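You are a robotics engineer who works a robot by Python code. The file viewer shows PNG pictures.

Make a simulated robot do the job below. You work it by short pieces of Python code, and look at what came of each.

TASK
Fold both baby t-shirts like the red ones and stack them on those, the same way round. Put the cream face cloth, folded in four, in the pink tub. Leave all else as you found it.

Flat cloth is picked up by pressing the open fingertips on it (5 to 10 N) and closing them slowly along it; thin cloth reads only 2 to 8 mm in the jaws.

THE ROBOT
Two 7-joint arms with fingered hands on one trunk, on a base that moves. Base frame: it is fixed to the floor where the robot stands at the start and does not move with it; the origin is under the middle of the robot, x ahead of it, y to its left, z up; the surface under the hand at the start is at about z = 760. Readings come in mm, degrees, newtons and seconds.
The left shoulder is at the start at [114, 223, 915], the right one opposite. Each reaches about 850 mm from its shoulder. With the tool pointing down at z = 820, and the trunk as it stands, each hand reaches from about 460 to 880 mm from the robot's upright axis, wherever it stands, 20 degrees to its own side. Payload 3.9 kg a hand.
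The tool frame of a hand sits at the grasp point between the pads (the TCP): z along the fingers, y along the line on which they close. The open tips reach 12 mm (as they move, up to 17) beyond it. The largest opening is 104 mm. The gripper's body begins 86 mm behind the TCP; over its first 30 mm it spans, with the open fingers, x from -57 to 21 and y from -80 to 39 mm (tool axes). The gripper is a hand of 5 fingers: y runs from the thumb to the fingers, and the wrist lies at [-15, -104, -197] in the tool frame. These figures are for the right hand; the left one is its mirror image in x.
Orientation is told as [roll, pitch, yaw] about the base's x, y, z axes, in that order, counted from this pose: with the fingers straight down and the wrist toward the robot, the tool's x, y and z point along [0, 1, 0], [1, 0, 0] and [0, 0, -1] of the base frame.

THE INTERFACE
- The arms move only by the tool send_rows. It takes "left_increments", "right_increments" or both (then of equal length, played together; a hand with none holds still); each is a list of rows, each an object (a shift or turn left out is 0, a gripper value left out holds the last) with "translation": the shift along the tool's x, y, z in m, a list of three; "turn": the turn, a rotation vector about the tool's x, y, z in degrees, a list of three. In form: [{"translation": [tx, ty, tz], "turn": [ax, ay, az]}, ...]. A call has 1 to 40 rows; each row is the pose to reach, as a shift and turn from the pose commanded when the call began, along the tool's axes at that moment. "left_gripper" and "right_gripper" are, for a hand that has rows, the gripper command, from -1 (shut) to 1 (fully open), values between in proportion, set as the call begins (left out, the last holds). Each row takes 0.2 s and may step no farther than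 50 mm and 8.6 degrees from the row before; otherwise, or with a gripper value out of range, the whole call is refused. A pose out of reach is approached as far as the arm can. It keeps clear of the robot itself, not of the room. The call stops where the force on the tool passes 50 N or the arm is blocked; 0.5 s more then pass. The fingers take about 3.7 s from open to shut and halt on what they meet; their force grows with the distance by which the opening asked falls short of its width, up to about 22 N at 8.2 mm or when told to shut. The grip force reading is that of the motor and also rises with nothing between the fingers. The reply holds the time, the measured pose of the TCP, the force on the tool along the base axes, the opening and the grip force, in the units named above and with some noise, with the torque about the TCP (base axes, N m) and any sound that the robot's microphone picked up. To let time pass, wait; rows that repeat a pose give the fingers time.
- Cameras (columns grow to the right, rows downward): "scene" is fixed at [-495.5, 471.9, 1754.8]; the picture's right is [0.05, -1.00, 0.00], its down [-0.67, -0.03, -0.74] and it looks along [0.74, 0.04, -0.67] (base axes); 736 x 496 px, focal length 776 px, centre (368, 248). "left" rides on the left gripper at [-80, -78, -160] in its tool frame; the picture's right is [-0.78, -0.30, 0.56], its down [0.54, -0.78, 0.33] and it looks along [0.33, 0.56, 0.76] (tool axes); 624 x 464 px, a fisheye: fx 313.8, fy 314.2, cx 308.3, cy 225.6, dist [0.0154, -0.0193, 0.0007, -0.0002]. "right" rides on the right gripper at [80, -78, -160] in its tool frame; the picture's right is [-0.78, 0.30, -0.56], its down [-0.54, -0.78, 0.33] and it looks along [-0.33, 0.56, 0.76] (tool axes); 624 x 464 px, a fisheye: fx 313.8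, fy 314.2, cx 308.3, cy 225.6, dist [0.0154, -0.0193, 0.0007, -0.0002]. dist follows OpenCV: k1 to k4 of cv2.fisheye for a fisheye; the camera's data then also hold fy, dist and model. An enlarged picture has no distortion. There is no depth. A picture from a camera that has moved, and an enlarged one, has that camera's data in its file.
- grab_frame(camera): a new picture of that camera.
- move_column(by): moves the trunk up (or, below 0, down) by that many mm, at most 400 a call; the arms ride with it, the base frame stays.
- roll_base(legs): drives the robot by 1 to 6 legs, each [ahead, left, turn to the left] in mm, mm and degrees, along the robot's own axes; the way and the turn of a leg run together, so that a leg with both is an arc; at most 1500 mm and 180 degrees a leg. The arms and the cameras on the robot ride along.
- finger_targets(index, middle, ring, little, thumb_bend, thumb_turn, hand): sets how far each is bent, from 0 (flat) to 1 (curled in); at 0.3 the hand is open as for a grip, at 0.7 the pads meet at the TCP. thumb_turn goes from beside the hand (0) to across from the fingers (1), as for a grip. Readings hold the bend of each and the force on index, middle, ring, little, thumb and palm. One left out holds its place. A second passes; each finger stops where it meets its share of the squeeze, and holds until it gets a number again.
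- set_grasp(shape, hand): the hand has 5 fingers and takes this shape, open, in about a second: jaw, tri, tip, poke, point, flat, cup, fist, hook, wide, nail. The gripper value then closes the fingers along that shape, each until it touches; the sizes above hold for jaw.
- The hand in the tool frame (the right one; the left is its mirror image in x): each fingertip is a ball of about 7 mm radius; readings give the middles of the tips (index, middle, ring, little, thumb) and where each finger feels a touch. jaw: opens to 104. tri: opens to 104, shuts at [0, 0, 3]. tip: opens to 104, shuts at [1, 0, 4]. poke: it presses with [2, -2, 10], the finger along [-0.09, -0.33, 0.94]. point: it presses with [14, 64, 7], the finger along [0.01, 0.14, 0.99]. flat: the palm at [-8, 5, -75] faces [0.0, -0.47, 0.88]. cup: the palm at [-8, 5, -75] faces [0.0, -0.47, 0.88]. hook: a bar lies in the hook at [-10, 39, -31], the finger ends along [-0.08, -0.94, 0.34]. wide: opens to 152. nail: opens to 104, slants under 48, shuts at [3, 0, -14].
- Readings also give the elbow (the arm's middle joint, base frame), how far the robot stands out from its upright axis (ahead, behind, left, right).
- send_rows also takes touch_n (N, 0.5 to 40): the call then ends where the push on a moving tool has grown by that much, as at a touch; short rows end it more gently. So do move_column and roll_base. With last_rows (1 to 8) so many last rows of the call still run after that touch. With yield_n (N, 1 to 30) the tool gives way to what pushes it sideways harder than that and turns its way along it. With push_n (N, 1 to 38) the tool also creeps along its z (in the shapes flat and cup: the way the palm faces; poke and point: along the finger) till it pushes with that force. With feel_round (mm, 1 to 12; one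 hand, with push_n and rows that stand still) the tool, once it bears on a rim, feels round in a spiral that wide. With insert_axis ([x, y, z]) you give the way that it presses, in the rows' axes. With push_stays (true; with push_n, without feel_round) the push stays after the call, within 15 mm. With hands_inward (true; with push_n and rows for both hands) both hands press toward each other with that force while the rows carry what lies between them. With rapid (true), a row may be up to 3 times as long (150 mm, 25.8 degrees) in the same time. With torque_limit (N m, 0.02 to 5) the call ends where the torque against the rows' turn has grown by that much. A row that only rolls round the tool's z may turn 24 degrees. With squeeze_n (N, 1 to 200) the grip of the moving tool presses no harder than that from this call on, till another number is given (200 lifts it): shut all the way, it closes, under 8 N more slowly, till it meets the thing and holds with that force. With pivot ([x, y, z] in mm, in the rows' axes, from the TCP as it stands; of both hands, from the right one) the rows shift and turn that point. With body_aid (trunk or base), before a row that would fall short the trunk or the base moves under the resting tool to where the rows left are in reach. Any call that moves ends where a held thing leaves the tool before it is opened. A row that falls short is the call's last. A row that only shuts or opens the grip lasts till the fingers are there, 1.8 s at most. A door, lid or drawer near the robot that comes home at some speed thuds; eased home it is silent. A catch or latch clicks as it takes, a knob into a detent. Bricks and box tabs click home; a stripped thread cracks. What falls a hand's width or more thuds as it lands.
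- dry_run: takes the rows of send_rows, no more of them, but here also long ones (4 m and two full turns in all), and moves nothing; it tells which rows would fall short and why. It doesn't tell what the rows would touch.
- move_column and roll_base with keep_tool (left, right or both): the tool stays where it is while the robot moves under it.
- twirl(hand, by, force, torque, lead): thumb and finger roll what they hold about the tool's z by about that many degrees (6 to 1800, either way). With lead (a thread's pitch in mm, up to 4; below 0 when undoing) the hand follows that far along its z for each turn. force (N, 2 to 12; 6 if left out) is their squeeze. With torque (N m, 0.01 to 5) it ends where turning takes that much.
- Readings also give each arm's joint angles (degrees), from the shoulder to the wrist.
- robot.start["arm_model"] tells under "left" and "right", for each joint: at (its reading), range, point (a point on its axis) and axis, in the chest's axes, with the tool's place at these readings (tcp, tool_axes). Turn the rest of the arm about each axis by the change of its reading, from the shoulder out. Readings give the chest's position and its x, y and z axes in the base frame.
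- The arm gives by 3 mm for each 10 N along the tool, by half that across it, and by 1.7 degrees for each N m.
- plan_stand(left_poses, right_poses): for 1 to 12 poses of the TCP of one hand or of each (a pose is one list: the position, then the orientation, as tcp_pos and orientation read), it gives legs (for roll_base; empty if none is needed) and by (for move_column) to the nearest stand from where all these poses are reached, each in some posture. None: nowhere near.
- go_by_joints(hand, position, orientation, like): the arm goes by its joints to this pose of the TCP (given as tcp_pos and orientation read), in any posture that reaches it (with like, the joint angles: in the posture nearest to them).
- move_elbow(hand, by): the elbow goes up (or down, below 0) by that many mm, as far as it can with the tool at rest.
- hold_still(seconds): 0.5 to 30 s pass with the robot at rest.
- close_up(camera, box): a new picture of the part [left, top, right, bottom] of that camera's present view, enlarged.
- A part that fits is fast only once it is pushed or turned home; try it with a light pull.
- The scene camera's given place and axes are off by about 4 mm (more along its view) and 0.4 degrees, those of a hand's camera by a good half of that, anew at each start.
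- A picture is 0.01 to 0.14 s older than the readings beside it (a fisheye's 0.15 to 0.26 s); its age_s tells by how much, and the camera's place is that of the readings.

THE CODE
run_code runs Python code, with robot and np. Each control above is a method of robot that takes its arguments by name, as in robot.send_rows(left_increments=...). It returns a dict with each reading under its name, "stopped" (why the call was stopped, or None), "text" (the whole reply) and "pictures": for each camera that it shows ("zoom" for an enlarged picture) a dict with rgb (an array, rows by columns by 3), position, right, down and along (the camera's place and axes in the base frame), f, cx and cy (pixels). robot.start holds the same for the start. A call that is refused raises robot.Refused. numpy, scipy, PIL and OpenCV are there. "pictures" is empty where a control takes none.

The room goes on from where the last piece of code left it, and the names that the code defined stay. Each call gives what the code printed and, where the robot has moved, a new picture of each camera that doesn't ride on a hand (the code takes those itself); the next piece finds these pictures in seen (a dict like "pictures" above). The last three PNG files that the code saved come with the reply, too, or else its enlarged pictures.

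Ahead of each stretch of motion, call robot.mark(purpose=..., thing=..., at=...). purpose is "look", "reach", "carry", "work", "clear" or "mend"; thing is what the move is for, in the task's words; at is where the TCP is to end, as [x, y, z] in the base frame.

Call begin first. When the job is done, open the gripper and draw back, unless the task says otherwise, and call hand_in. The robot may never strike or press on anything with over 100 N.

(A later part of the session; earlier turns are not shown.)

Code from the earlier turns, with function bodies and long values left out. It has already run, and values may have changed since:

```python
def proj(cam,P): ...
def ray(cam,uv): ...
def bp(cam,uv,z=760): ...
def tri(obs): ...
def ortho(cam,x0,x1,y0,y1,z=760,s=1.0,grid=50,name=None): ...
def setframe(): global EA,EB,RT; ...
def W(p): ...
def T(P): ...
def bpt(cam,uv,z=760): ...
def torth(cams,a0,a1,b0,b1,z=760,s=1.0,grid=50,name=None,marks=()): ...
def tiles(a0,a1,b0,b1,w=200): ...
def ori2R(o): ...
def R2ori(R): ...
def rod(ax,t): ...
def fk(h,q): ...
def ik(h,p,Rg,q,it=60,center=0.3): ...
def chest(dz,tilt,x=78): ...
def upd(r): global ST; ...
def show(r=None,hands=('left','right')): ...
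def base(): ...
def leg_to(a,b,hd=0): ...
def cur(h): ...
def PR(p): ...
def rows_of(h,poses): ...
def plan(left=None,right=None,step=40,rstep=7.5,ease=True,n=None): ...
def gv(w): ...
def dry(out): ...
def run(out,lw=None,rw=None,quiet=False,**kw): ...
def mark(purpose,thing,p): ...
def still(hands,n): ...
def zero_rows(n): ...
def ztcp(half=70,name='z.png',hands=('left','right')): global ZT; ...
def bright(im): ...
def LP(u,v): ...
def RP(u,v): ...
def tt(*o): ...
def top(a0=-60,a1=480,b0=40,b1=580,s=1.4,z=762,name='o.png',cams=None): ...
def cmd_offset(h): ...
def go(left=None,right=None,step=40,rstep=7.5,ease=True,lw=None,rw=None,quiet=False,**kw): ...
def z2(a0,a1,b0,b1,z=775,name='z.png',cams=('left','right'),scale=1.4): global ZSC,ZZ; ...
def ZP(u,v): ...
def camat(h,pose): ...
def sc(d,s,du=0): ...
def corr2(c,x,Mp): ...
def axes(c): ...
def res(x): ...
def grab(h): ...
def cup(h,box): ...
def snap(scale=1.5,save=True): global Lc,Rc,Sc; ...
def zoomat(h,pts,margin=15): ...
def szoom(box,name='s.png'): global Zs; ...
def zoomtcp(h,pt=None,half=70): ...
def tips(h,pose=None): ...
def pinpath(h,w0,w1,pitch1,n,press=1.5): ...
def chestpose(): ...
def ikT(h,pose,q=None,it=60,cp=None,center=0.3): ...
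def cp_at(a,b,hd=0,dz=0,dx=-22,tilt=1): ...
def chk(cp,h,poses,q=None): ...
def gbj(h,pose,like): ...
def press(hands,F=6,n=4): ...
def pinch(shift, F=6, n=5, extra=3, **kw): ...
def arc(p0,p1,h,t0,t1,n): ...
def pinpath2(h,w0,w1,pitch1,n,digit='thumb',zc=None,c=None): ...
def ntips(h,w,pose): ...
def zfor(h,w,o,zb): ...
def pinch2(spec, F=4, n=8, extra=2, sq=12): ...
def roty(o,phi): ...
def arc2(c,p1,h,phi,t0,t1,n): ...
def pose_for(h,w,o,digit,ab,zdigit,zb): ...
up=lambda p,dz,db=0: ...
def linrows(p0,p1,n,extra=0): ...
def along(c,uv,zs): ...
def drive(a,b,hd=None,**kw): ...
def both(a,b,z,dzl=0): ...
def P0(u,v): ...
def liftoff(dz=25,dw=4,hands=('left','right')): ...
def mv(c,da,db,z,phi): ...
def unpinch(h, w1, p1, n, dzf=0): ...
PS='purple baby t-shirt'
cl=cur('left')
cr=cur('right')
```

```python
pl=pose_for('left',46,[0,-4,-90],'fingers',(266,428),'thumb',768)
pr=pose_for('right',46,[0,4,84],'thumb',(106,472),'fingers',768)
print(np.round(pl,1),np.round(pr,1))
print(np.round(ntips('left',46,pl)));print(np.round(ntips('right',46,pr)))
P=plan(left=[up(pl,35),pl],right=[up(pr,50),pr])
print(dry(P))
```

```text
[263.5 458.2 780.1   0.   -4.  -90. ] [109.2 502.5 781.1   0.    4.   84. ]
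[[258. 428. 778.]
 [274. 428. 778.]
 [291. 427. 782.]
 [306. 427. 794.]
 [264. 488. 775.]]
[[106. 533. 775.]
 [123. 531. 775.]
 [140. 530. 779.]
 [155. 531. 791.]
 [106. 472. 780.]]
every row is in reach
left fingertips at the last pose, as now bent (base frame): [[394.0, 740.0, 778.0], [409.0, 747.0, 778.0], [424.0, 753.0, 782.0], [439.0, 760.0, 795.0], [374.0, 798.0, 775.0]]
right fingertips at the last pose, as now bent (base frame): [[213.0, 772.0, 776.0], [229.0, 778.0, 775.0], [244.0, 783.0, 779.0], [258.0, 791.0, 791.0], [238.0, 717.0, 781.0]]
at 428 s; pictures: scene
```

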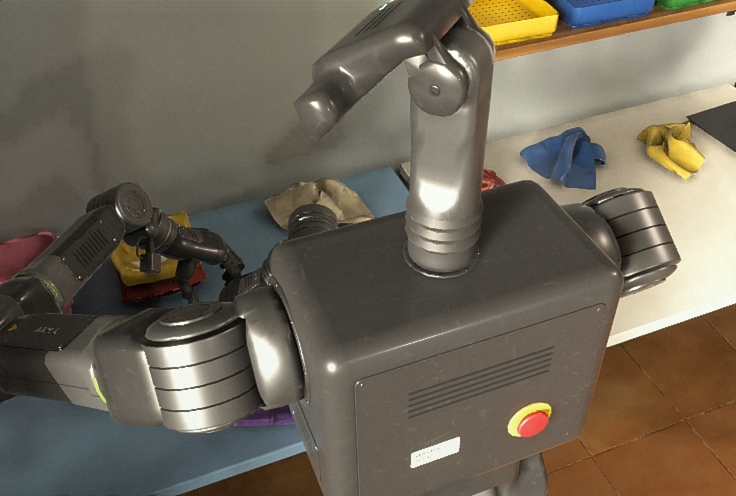

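```python
pr[1]+=1
mark('reach',PS,pr)
r=go(left=[up(pl,35),pl],right=[up(pr,45),pr],lw=46,rw=46)
ztcp(70)
```

```text
t 429.0 stopped None
left tab [263.4 458.7 779.9] ori [  0.2  -4.1 -90.2] F [-0.4, -0.3, 0.5] w 46.8 gf 0.1 ff [0.0, 0.0, 0.1, 0.0, 0.0, 0.1] q [53, 41, -71, 76, 104, -58, -72]
right tab [109.7 503.1 781.4] ori [ 0.1  4.  83.9] F [0.1, 0.0, -0.1] w 45.4 gf 0.1 ff [0.0, 0.1, 0.1, 0.1, 0.0, 0.1] q [49, -2, -83, 83, 48, -59, -2]
at 429 s; pictures: scene, z.png
```

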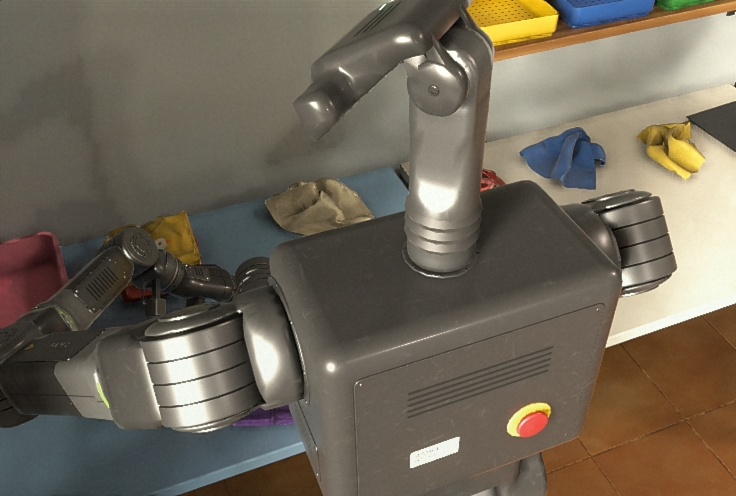

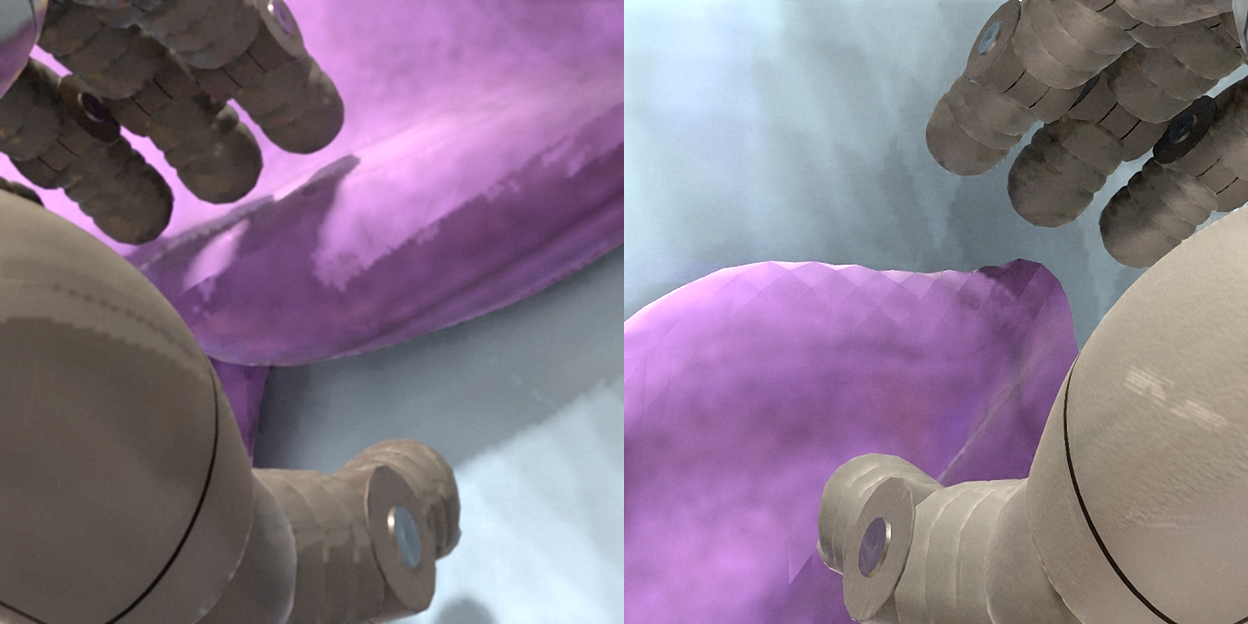

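```python
mark('work',PS,cur('right'))
r=press(['left','right'],F=5,n=4)
show(r)
r=pinch2({'left':('fingers',-16),'right':('thumb',8)},F=4,n=8,extra=2,sq=14)
ztcp(70)
```

```text
t 430.1 stopped None
left tab [263.6 457.8 774.2] ori [  0.2  -4.  -90.1] F [-0.9, -0.3, 3.8] w 47.2 gf 0.1 ff [0.0, 0.0, 0.0, 0.0, 3.2, 0.0] q [52, 40, -71, 76, 104, -57, -73]
right tab [108.2 502.3 774. ] ori [ 0.1  3.8 83.9] F [0.3, 0.2, 1.8] w 45.4 gf 0.0 ff [0.1, 1.6, 0.0, 0.0, 0.1, 0.0] q [48, -2, -83, 83, 48, -58, -3]
t 432.8 stopped None
left tab [263.7 430.4 777.5] ori [  0.2 -15.7 -90.2] F [-0.8, 0.4, 3.8] w 0.0 gf 13.4 ff [0.0, 0.0, 0.1, 0.1, 2.4, 0.1] q [47, 38, -64, 71, 114, -58, -84]
right tab [107.  482.  772.7] ori [-0.1  8.  83.8] F [0.0, 0.4, 3.1] w 0.0 gf 14.2 ff [0.4, 1.1, 0.0, 0.1, 0.0, 0.0] q [49, -1, -84, 84, 48, -62, -2]
at 433 s; pictures: scene, z.png
```

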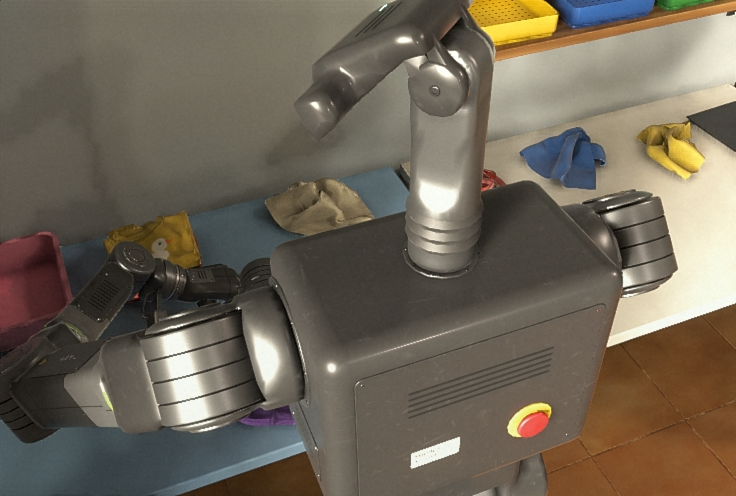

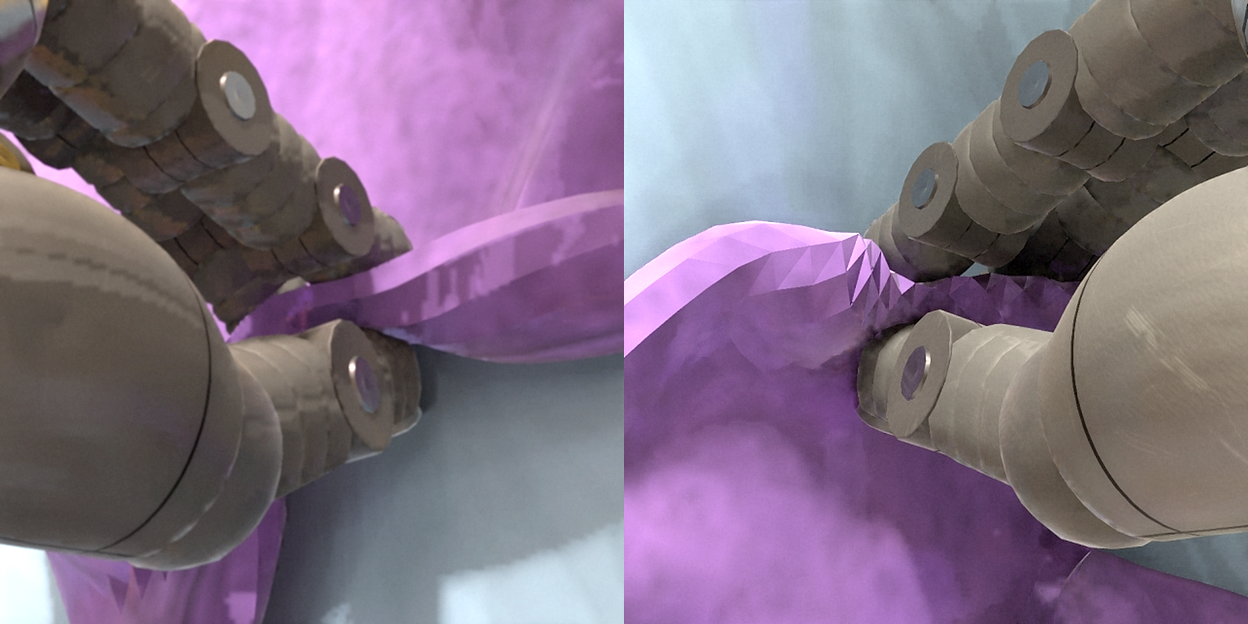

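```python
cl,cr=cur('left'),cur('right')
el=np.array([288,354,786,0,-8,-90.]); er=np.array([102,320,787,0,2,88.])
Lw=[[272,429,790,0,-15,-90],[284,420,801,0,-14,-90],[288,405,806,0,-13,-90],[288,395,807,0,-12,-90]]
Rw=arc(cr,er,40,0,0.5,4)
print(np.round(Rw))
mark('work',PS,er)
r=go(left=Lw,right=Rw,step=22)
snap(); top(0,400,100,560,2,768)
```

```text
[[107. 476. 789.  -0.   8.  84.]
 [106. 458. 803.  -0.   7.  84.]
 [105. 432. 814.  -0.   6.  85.]
 [104. 401. 820.  -0.   5.  86.]]
t 434.5 stopped None
left tab [287.9 395.1 805.7] ori [  0.1 -12.5 -90.1] F [-1.8, -0.9, 0.5] w 0.0 gf 14.2 ff [0.0, 0.0, 0.0, 0.0, 0.0, 0.0] q [53, 33, -66, 71, 108, -59, -75]
right tab [104.7 400.5 818.7] ori [ 0.4  5.2 86.3] F [1.0, 0.7, -0.2] w 0.0 gf 13.9 ff [0.1, 0.0, 0.1, 0.0, 0.0, 0.0] q [51, 14, -80, 104, 54, -65, -4]
at 435 s; pictures: scene, hands.png, o.png
```

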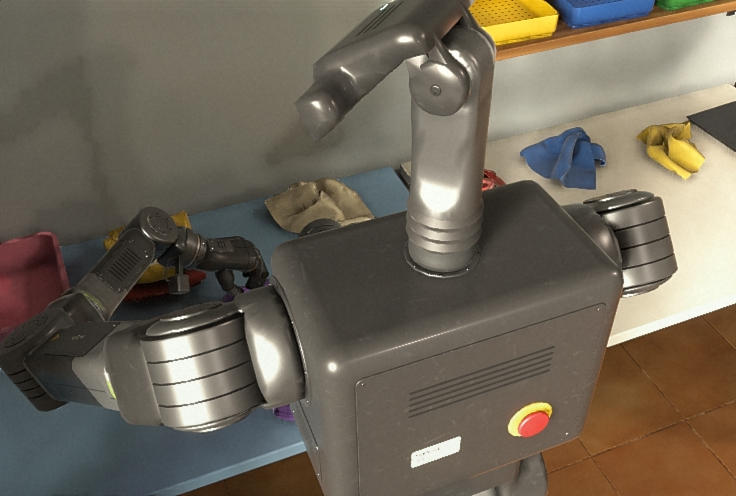

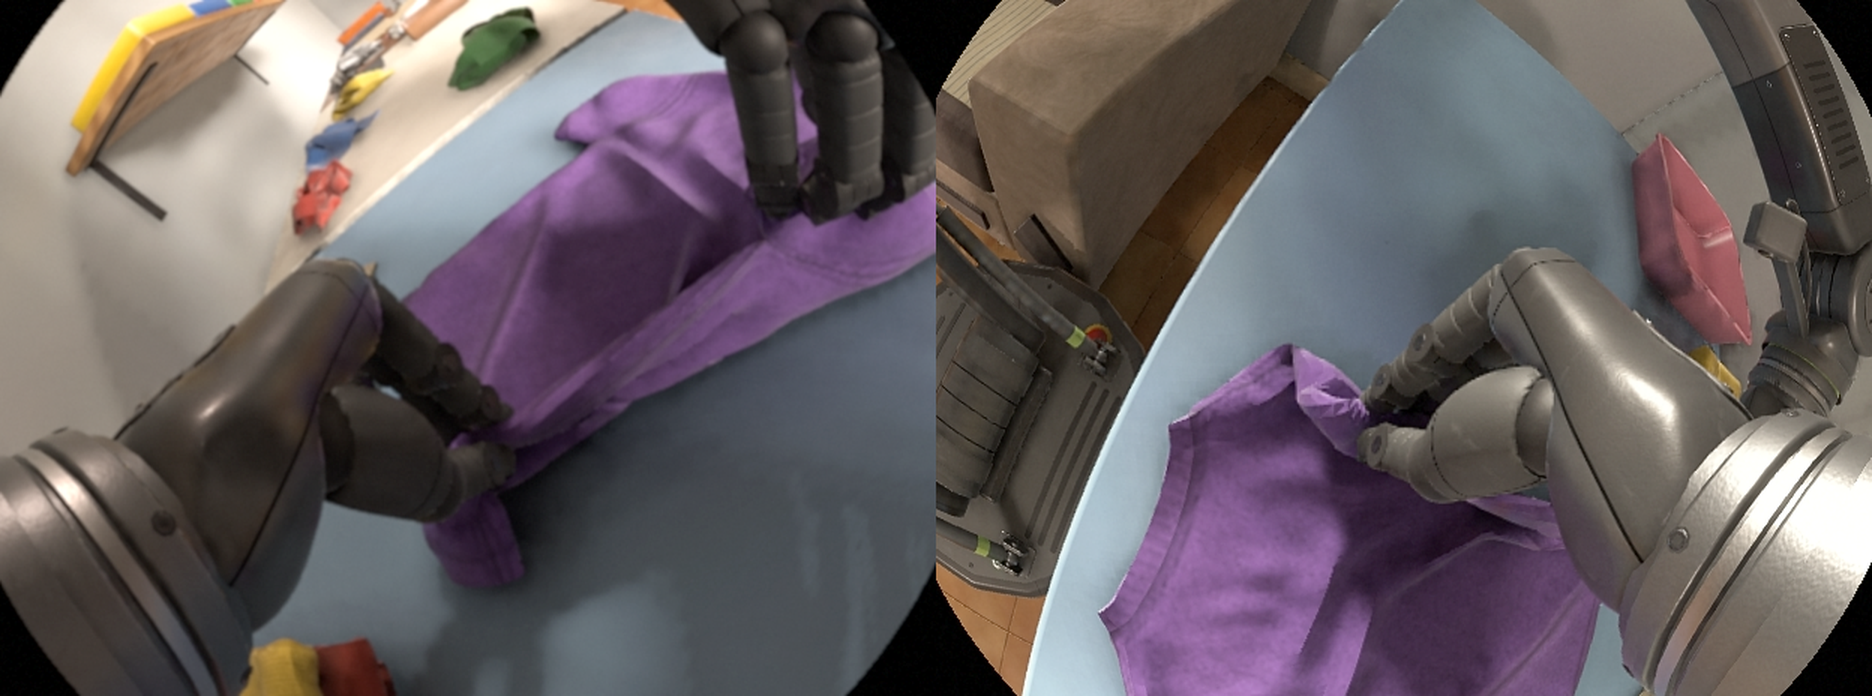

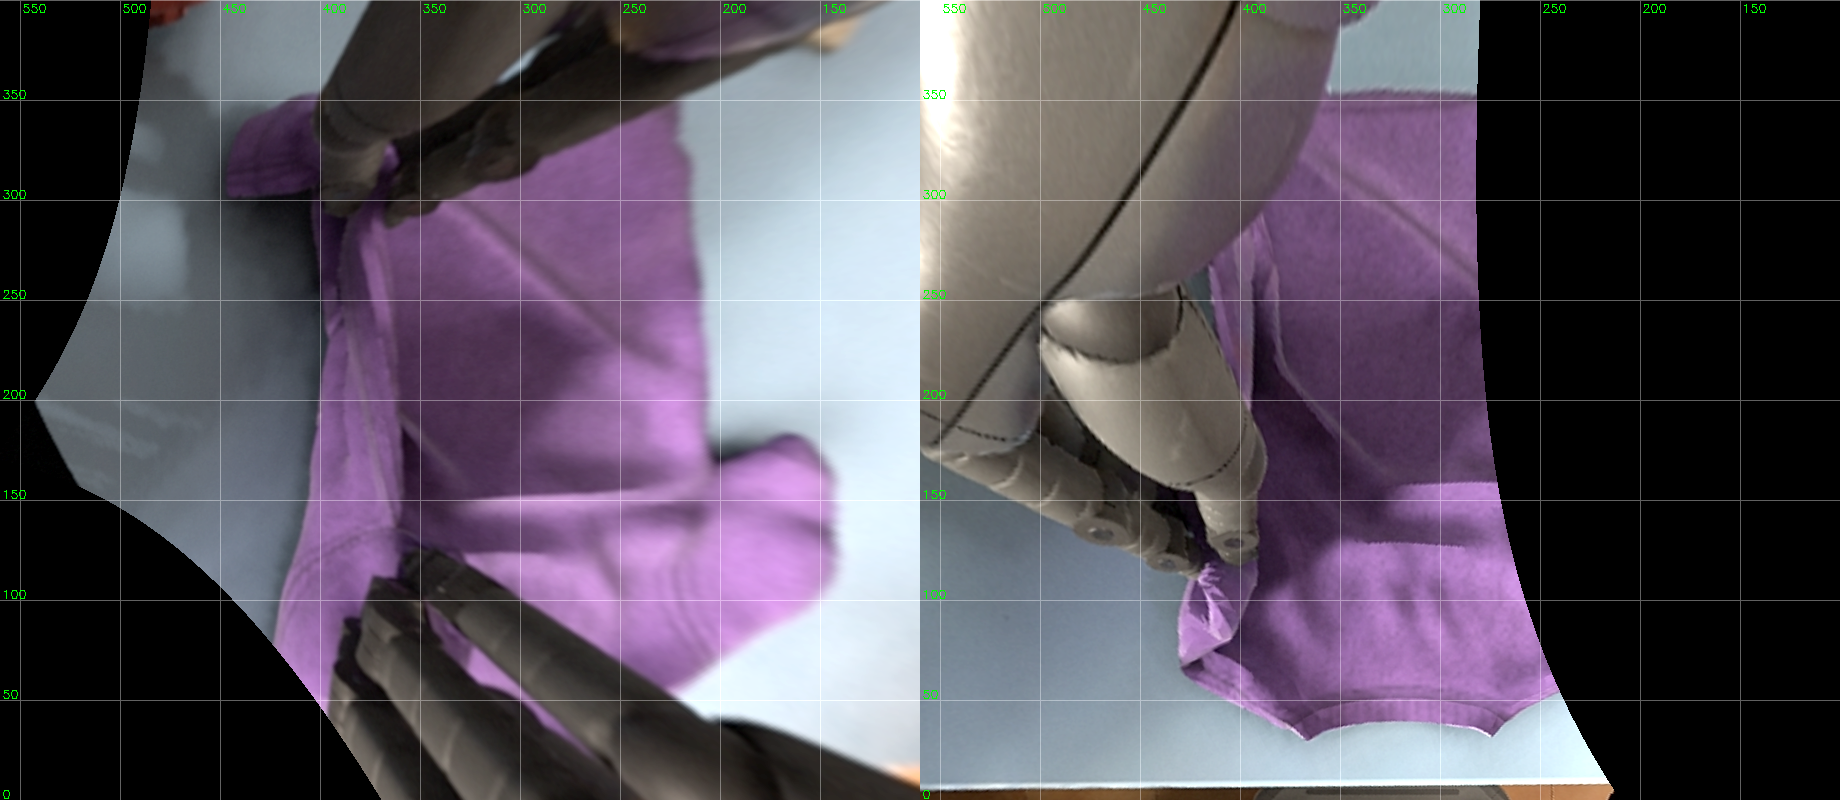

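```python
z2(260,370,360,470,772,name='z.png',cams=('left',))
p=cur('left'); 
print(p)
import numpy as np
Wp=W(np.array([330,410,770.])) if True else None
print(Wp)
S=robot.grab_frame(camera='scene')['pictures']['scene']
d=np.array(Wp)-np.array(S['position']); u=S['cx']+S['f']*d@S['right']/(d@S['along']); v=S['cy']+S['f']*d@S['down']/(d@S['along'])
print(u,v)
szoom([int(u-50),int(v-35),int(u+50),int(v+35)])
```

```text
[ 2.87908801e+02  3.95110899e+02  8.05700000e+02  1.00000000e-01
 -1.25000000e+01 -9.01000000e+01]
[467.37279116 754.15946616 770.        ]
235.53314467024248 293.6049695778324
at 435 s; pictures: z.png, s.png
```

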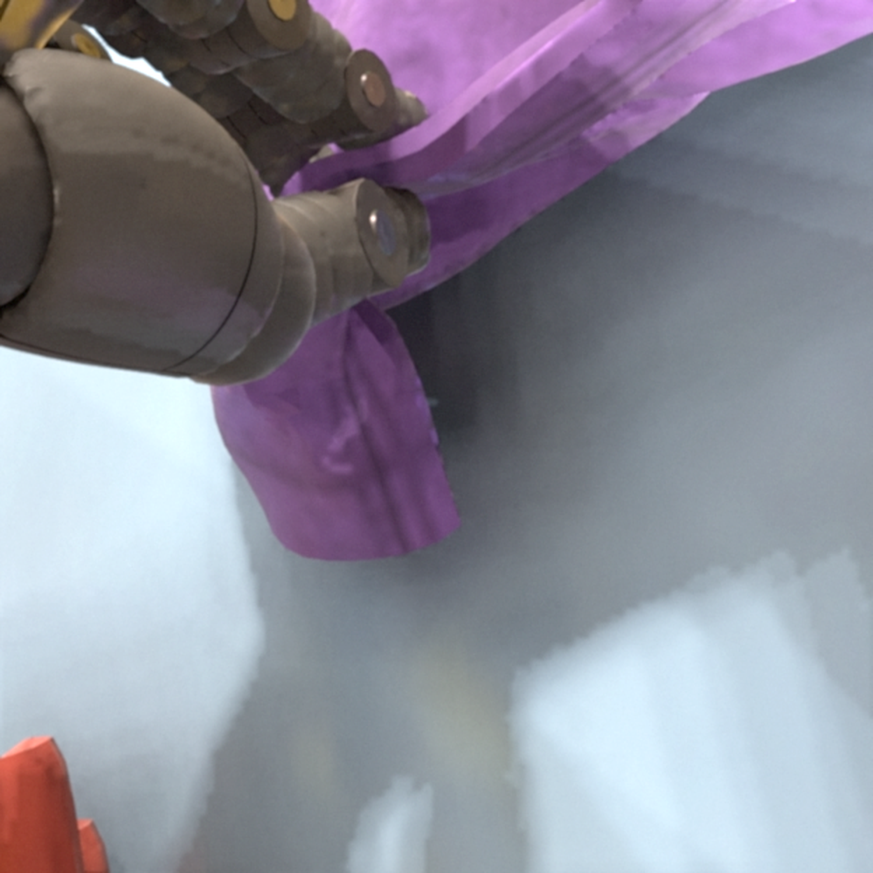

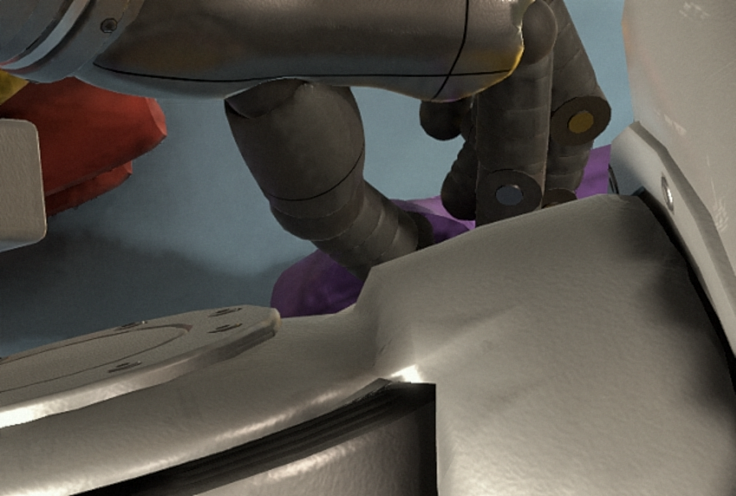

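```python
el=np.array([289,364,787,0,-8,-90.]); er=np.array([102,314,788,0,2,88.])
Lw=[[288.5,386,804,0,-11,-90],[289,376,799,0,-10,-90],[289,369,793,0,-9,-90],el.tolist()]
Rw=[[104,370,816,0,4,87],[103,343,806,0,3,87.5],[102,324,796,0,2.5,88],er.tolist()]
r=go(left=Lw,right=Rw,step=22)
snap(); top(0,400,100,560,2,770)
```

```text
t 436.2 stopped None
left tab [287.5 362.5 787. ] ori [ -0.1  -8.  -90. ] F [-2.9, -2.9, 0.5] w 0.0 gf 14.4 ff [0.0, 0.0, 0.0, 0.1, 0.0, 0.0] q [54, 28, -70, 69, 102, -56, -69]
right tab [102.6 313.  788. ] ori [-0.4  1.9 88. ] F [2.1, 2.8, 0.3] w 0.0 gf 13.9 ff [0.0, 0.0, 0.0, 0.0, 0.0, 0.0] q [46, 31, -79, 110, 58, -56, -15]
at 437 s; pictures: scene, hands.png, o.png
```

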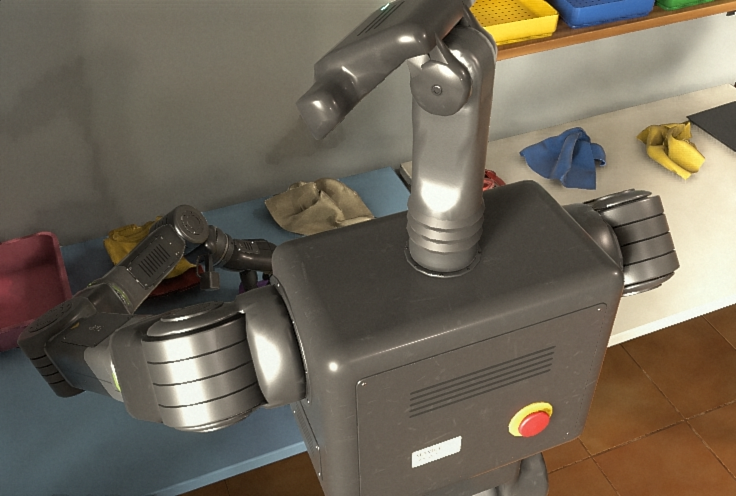

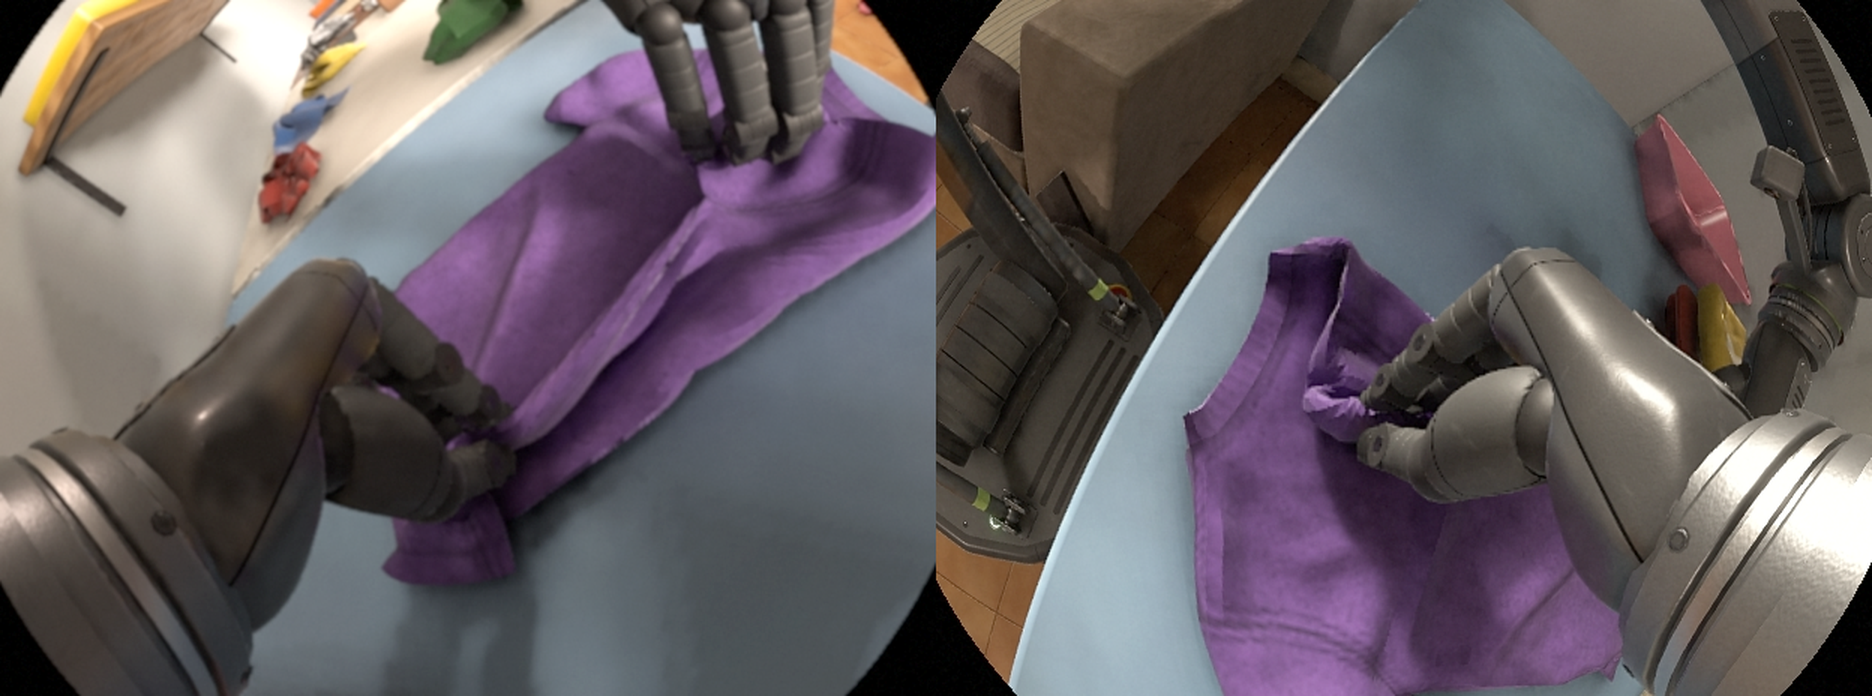

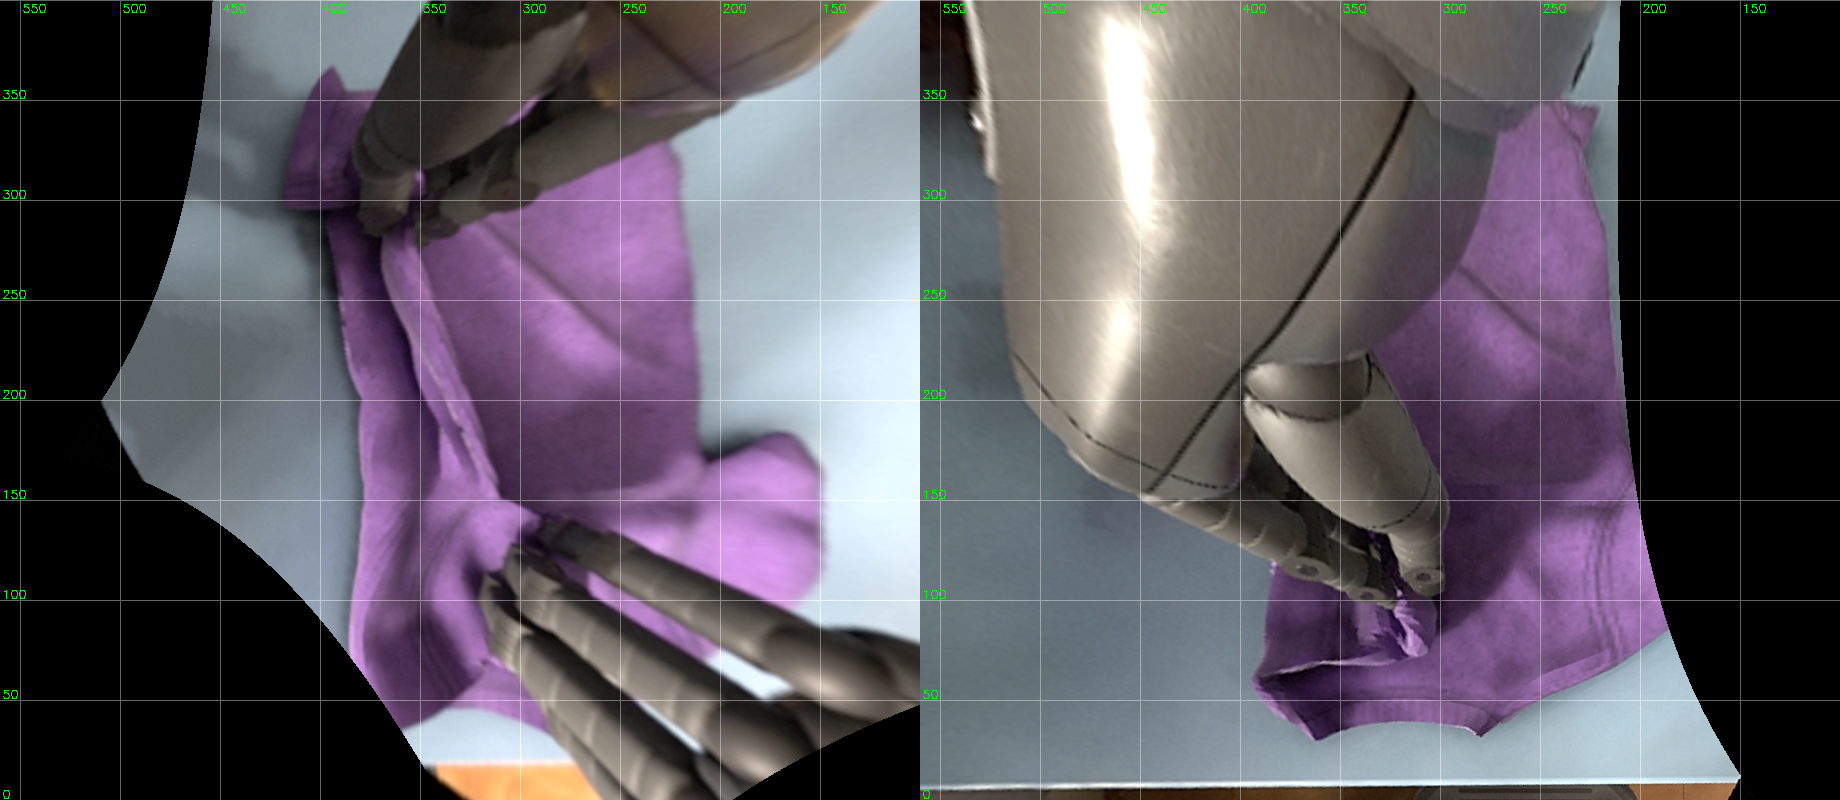

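```python
el=np.array([285,381,787,0,-6,-90.]); er=np.array([106,337,789,0,2,88.])
Lw=[[287,376,798,0,-10,-90],[286,398,804,0,-12,-90],[285,420,801,0,-13,-90],[285,430,795,0,-13,-90]]
Rw=[[104,342,806,0,3,88],[105,382,818,0,4,87],[106,420,813,0,5,86],[106,438,803,0,6,86]]
mark('mend',PS,er)
r=go(left=Lw,right=Rw,step=28,quiet=True)
Lw=[[285,414,799,0,-11,-90],[285,400,798,0,-9,-90],[285,389,793,0,-7,-90],el.tolist()]
Rw=[[106,410,809,0,5,86],[106,380,808,0,4,87],[106,354,800,0,3,88],er.tolist()]
r=go(left=Lw,right=Rw,step=24)
snap(); top(0,400,100,560,2,770)
```

```text
t 440.5 stopped None
left tab [284.5 380.  787. ] ori [ -0.1  -6.  -89.9] F [-1.8, -1.7, 0.6] w 0.0 gf 14.7 ff [0.0, 0.1, 0.1, 0.1, 0.0, 0.0] q [55, 31, -72, 71, 102, -56, -68]
right tab [106.1 336.4 789.3] ori [-0.1  2.2 87.8] F [1.2, 1.5, 0.1] w 0.0 gf 13.9 ff [0.1, 0.0, 0.0, 0.0, 0.0, 0.1] q [47, 27, -80, 108, 57, -57, -13]
at 441 s; pictures: scene, hands.png, o.png
```

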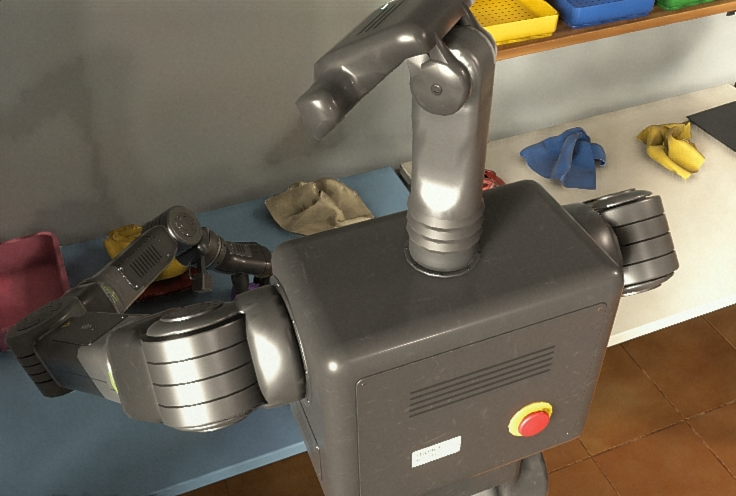

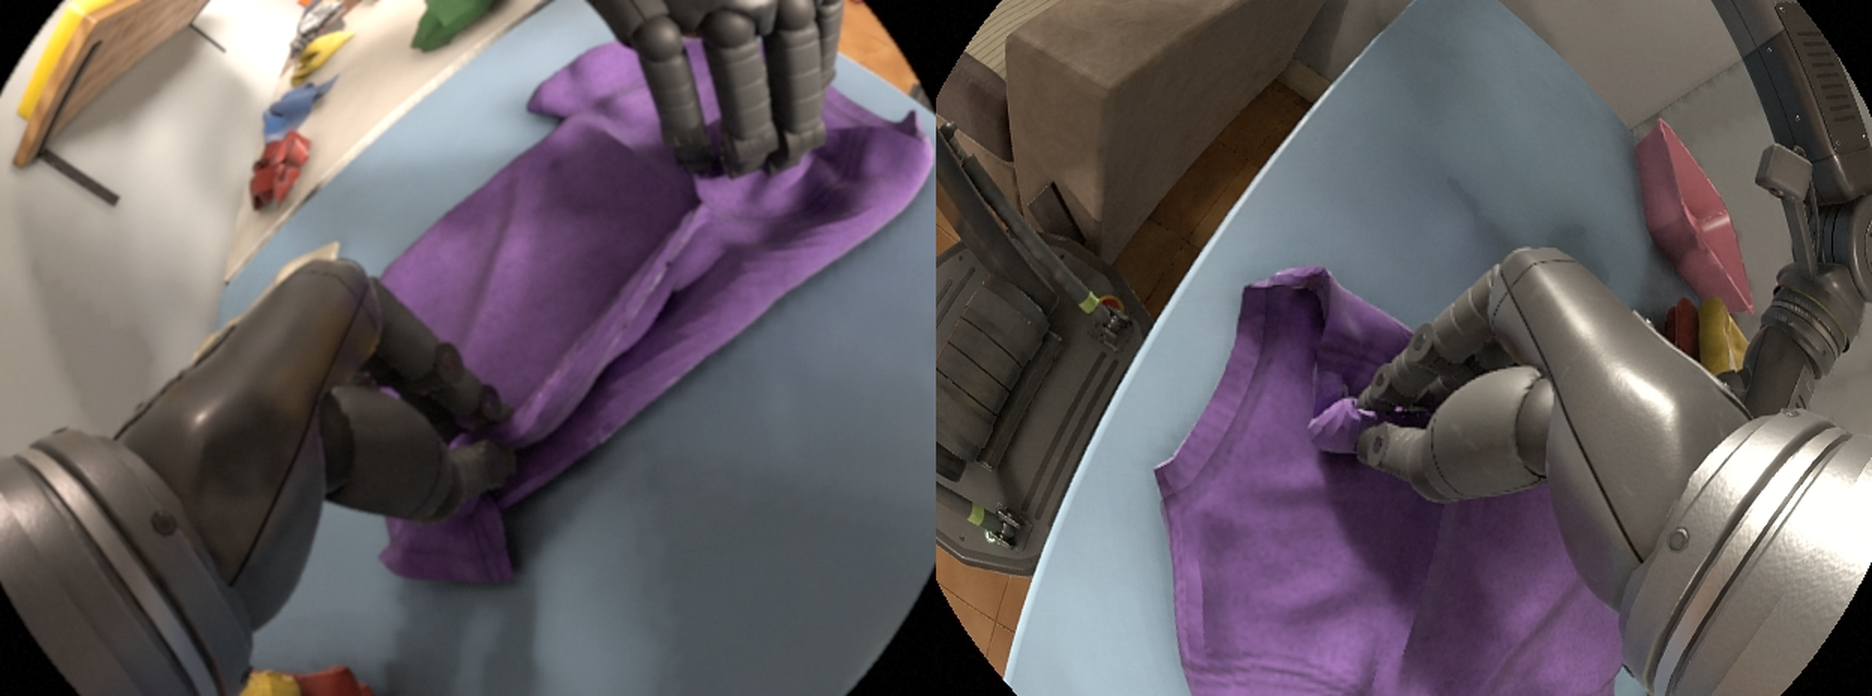

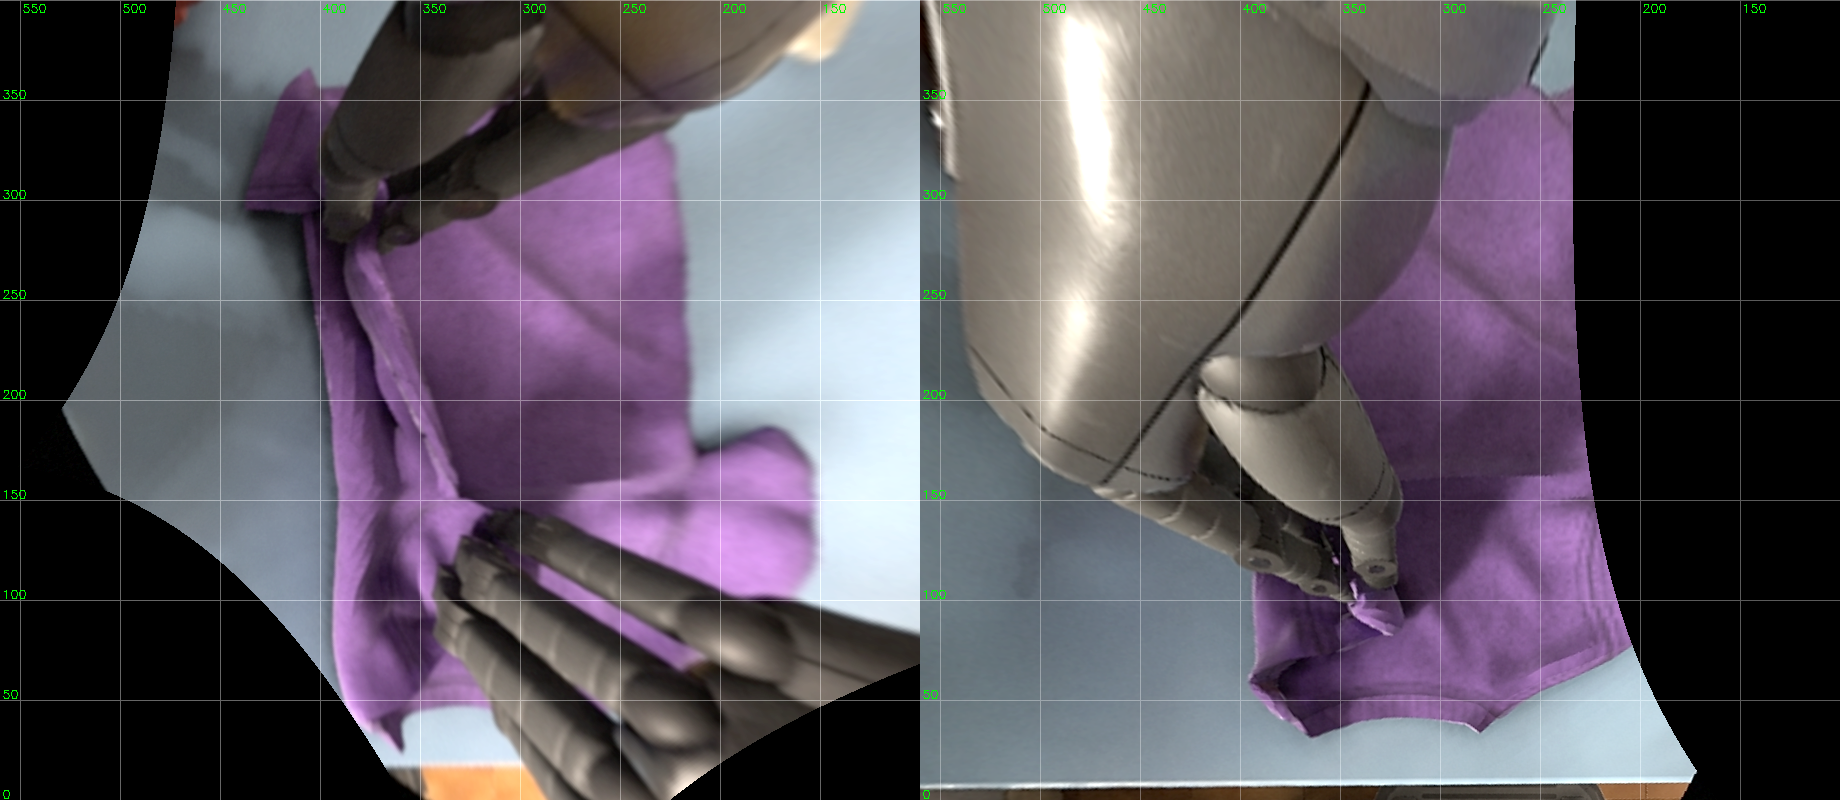

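```python
cl,cr=cur('left'),cur('right')
l1=cl+np.array([-2,-26,0,0,2,0]); r1=cr+np.array([0,-36,0,0,0,0])
mark('clear',PS,up(r1,60))
r=run({'left':linrows(cl,l1,5),'right':linrows(cr,r1,5)},lw=30,rw=30,quiet=True)
l2=np.array([300,385,840,0,-4,-88.]); r2=np.array([106,285,860,0,2,88.])
r=go(left=[up(l1,25),l2],right=[up(r1,30),r2],lw=44,rw=44)
snap(); top(0,400,100,560,2,770)
```

```text
t 444.4 stopped None
left tab [300.  385.6 840.2] ori [ -0.3  -4.1 -88.3] F [-0.5, -0.3, 0.4] w 43.2 gf 0.1 ff [0.1, 0.1, 0.0, 0.0, 0.1, 0.1] q [60, 32, -71, 74, 100, -60, -60]
right tab [106.4 286.  859.6] ori [-0.1  2.1 88.2] F [0.0, -0.2, -0.1] w 41.8 gf 0.1 ff [0.1, 0.1, 0.1, 0.0, 0.0, 0.1] q [52, 36, -75, 119, 66, -62, -13]
at 444 s; pictures: scene, hands.png, o.png
```

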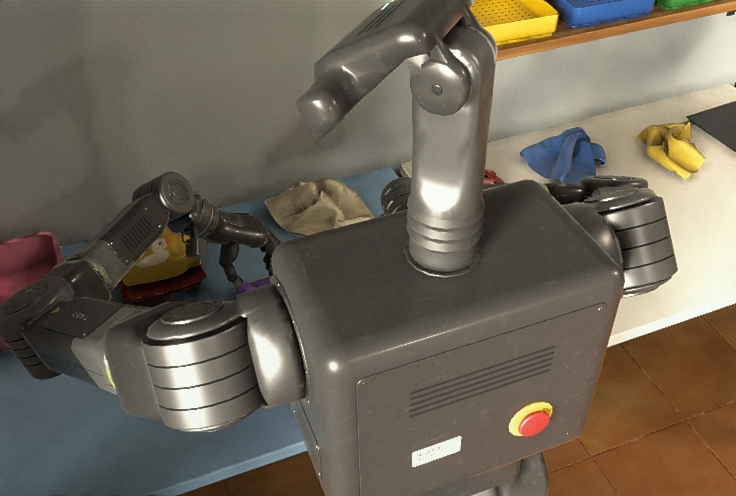

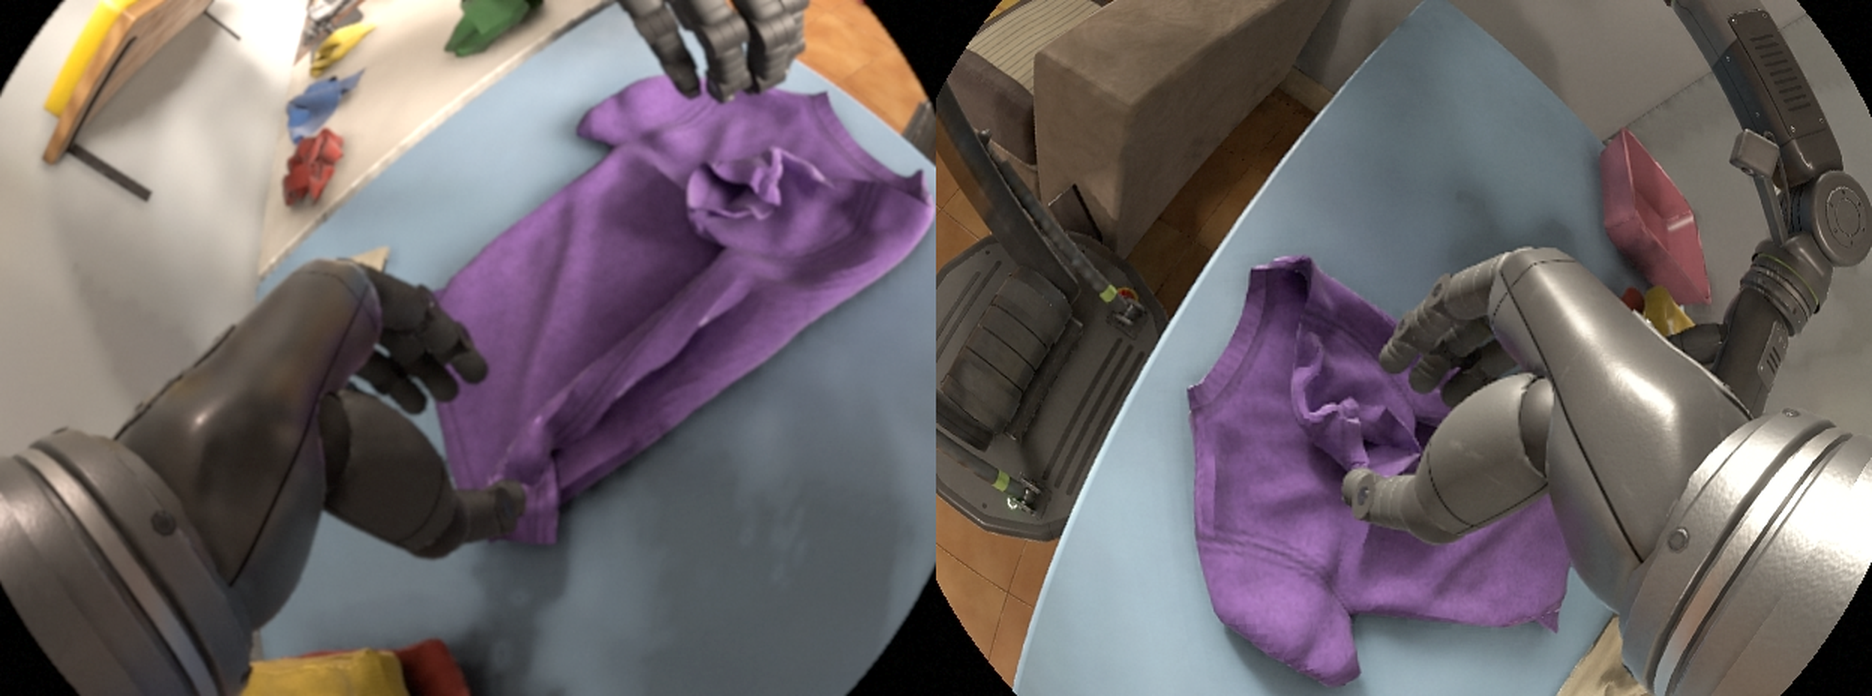

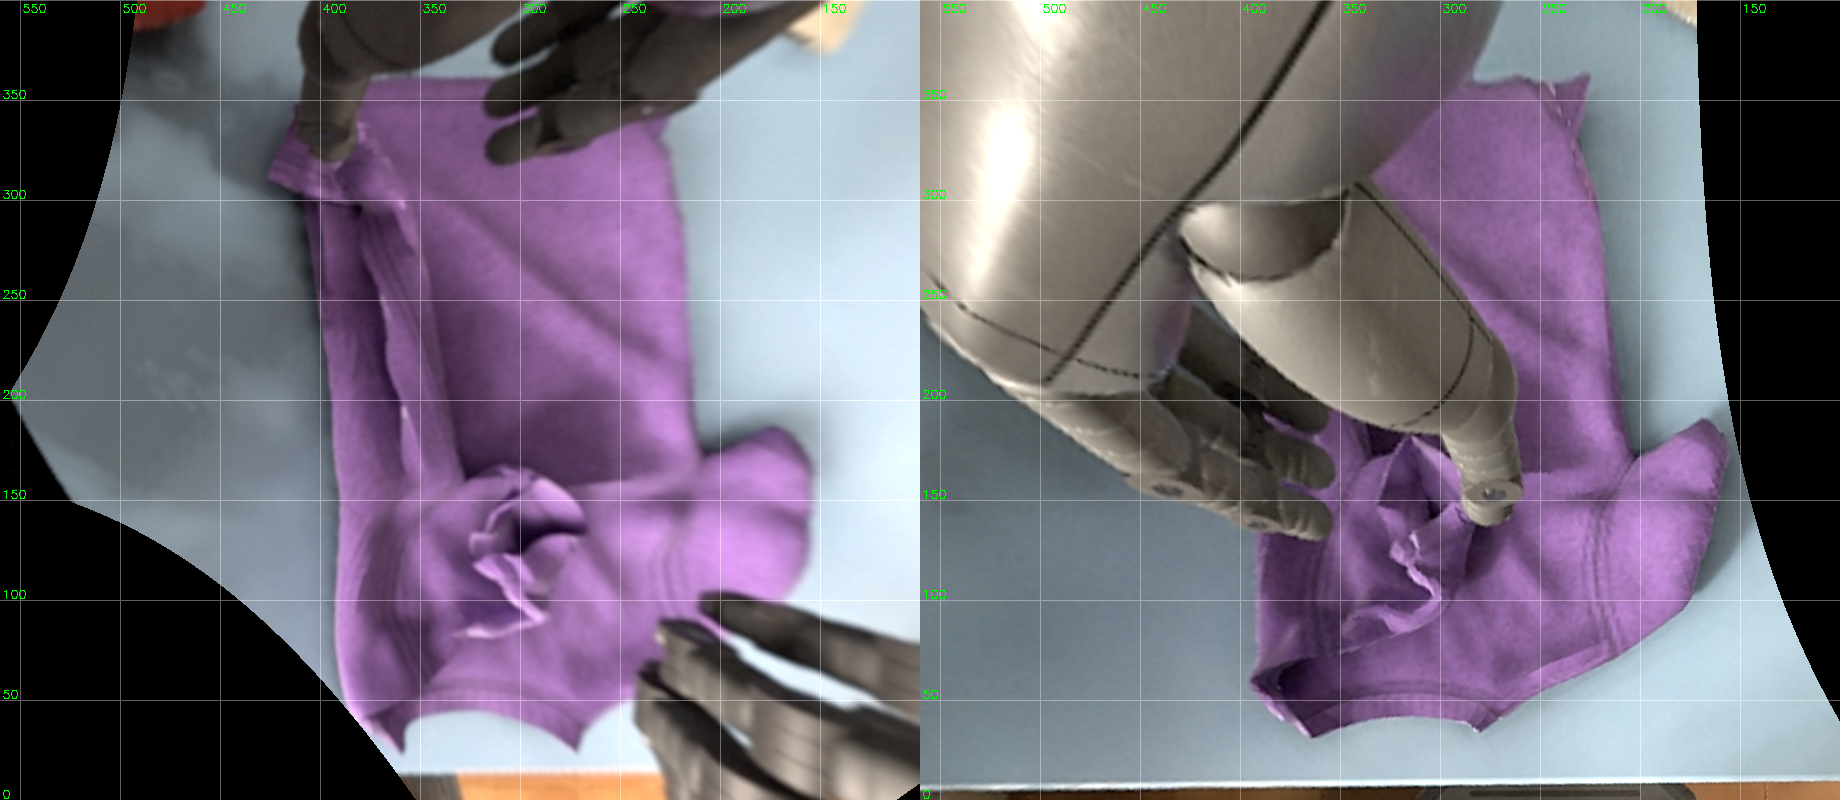

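```python
z2(40,200,260,410,775,name='z.png')
z2(180,380,300,440,772,name='z3.png',cams=('left',))
```

```text
at 444 s; pictures: z.png, z3.png
```

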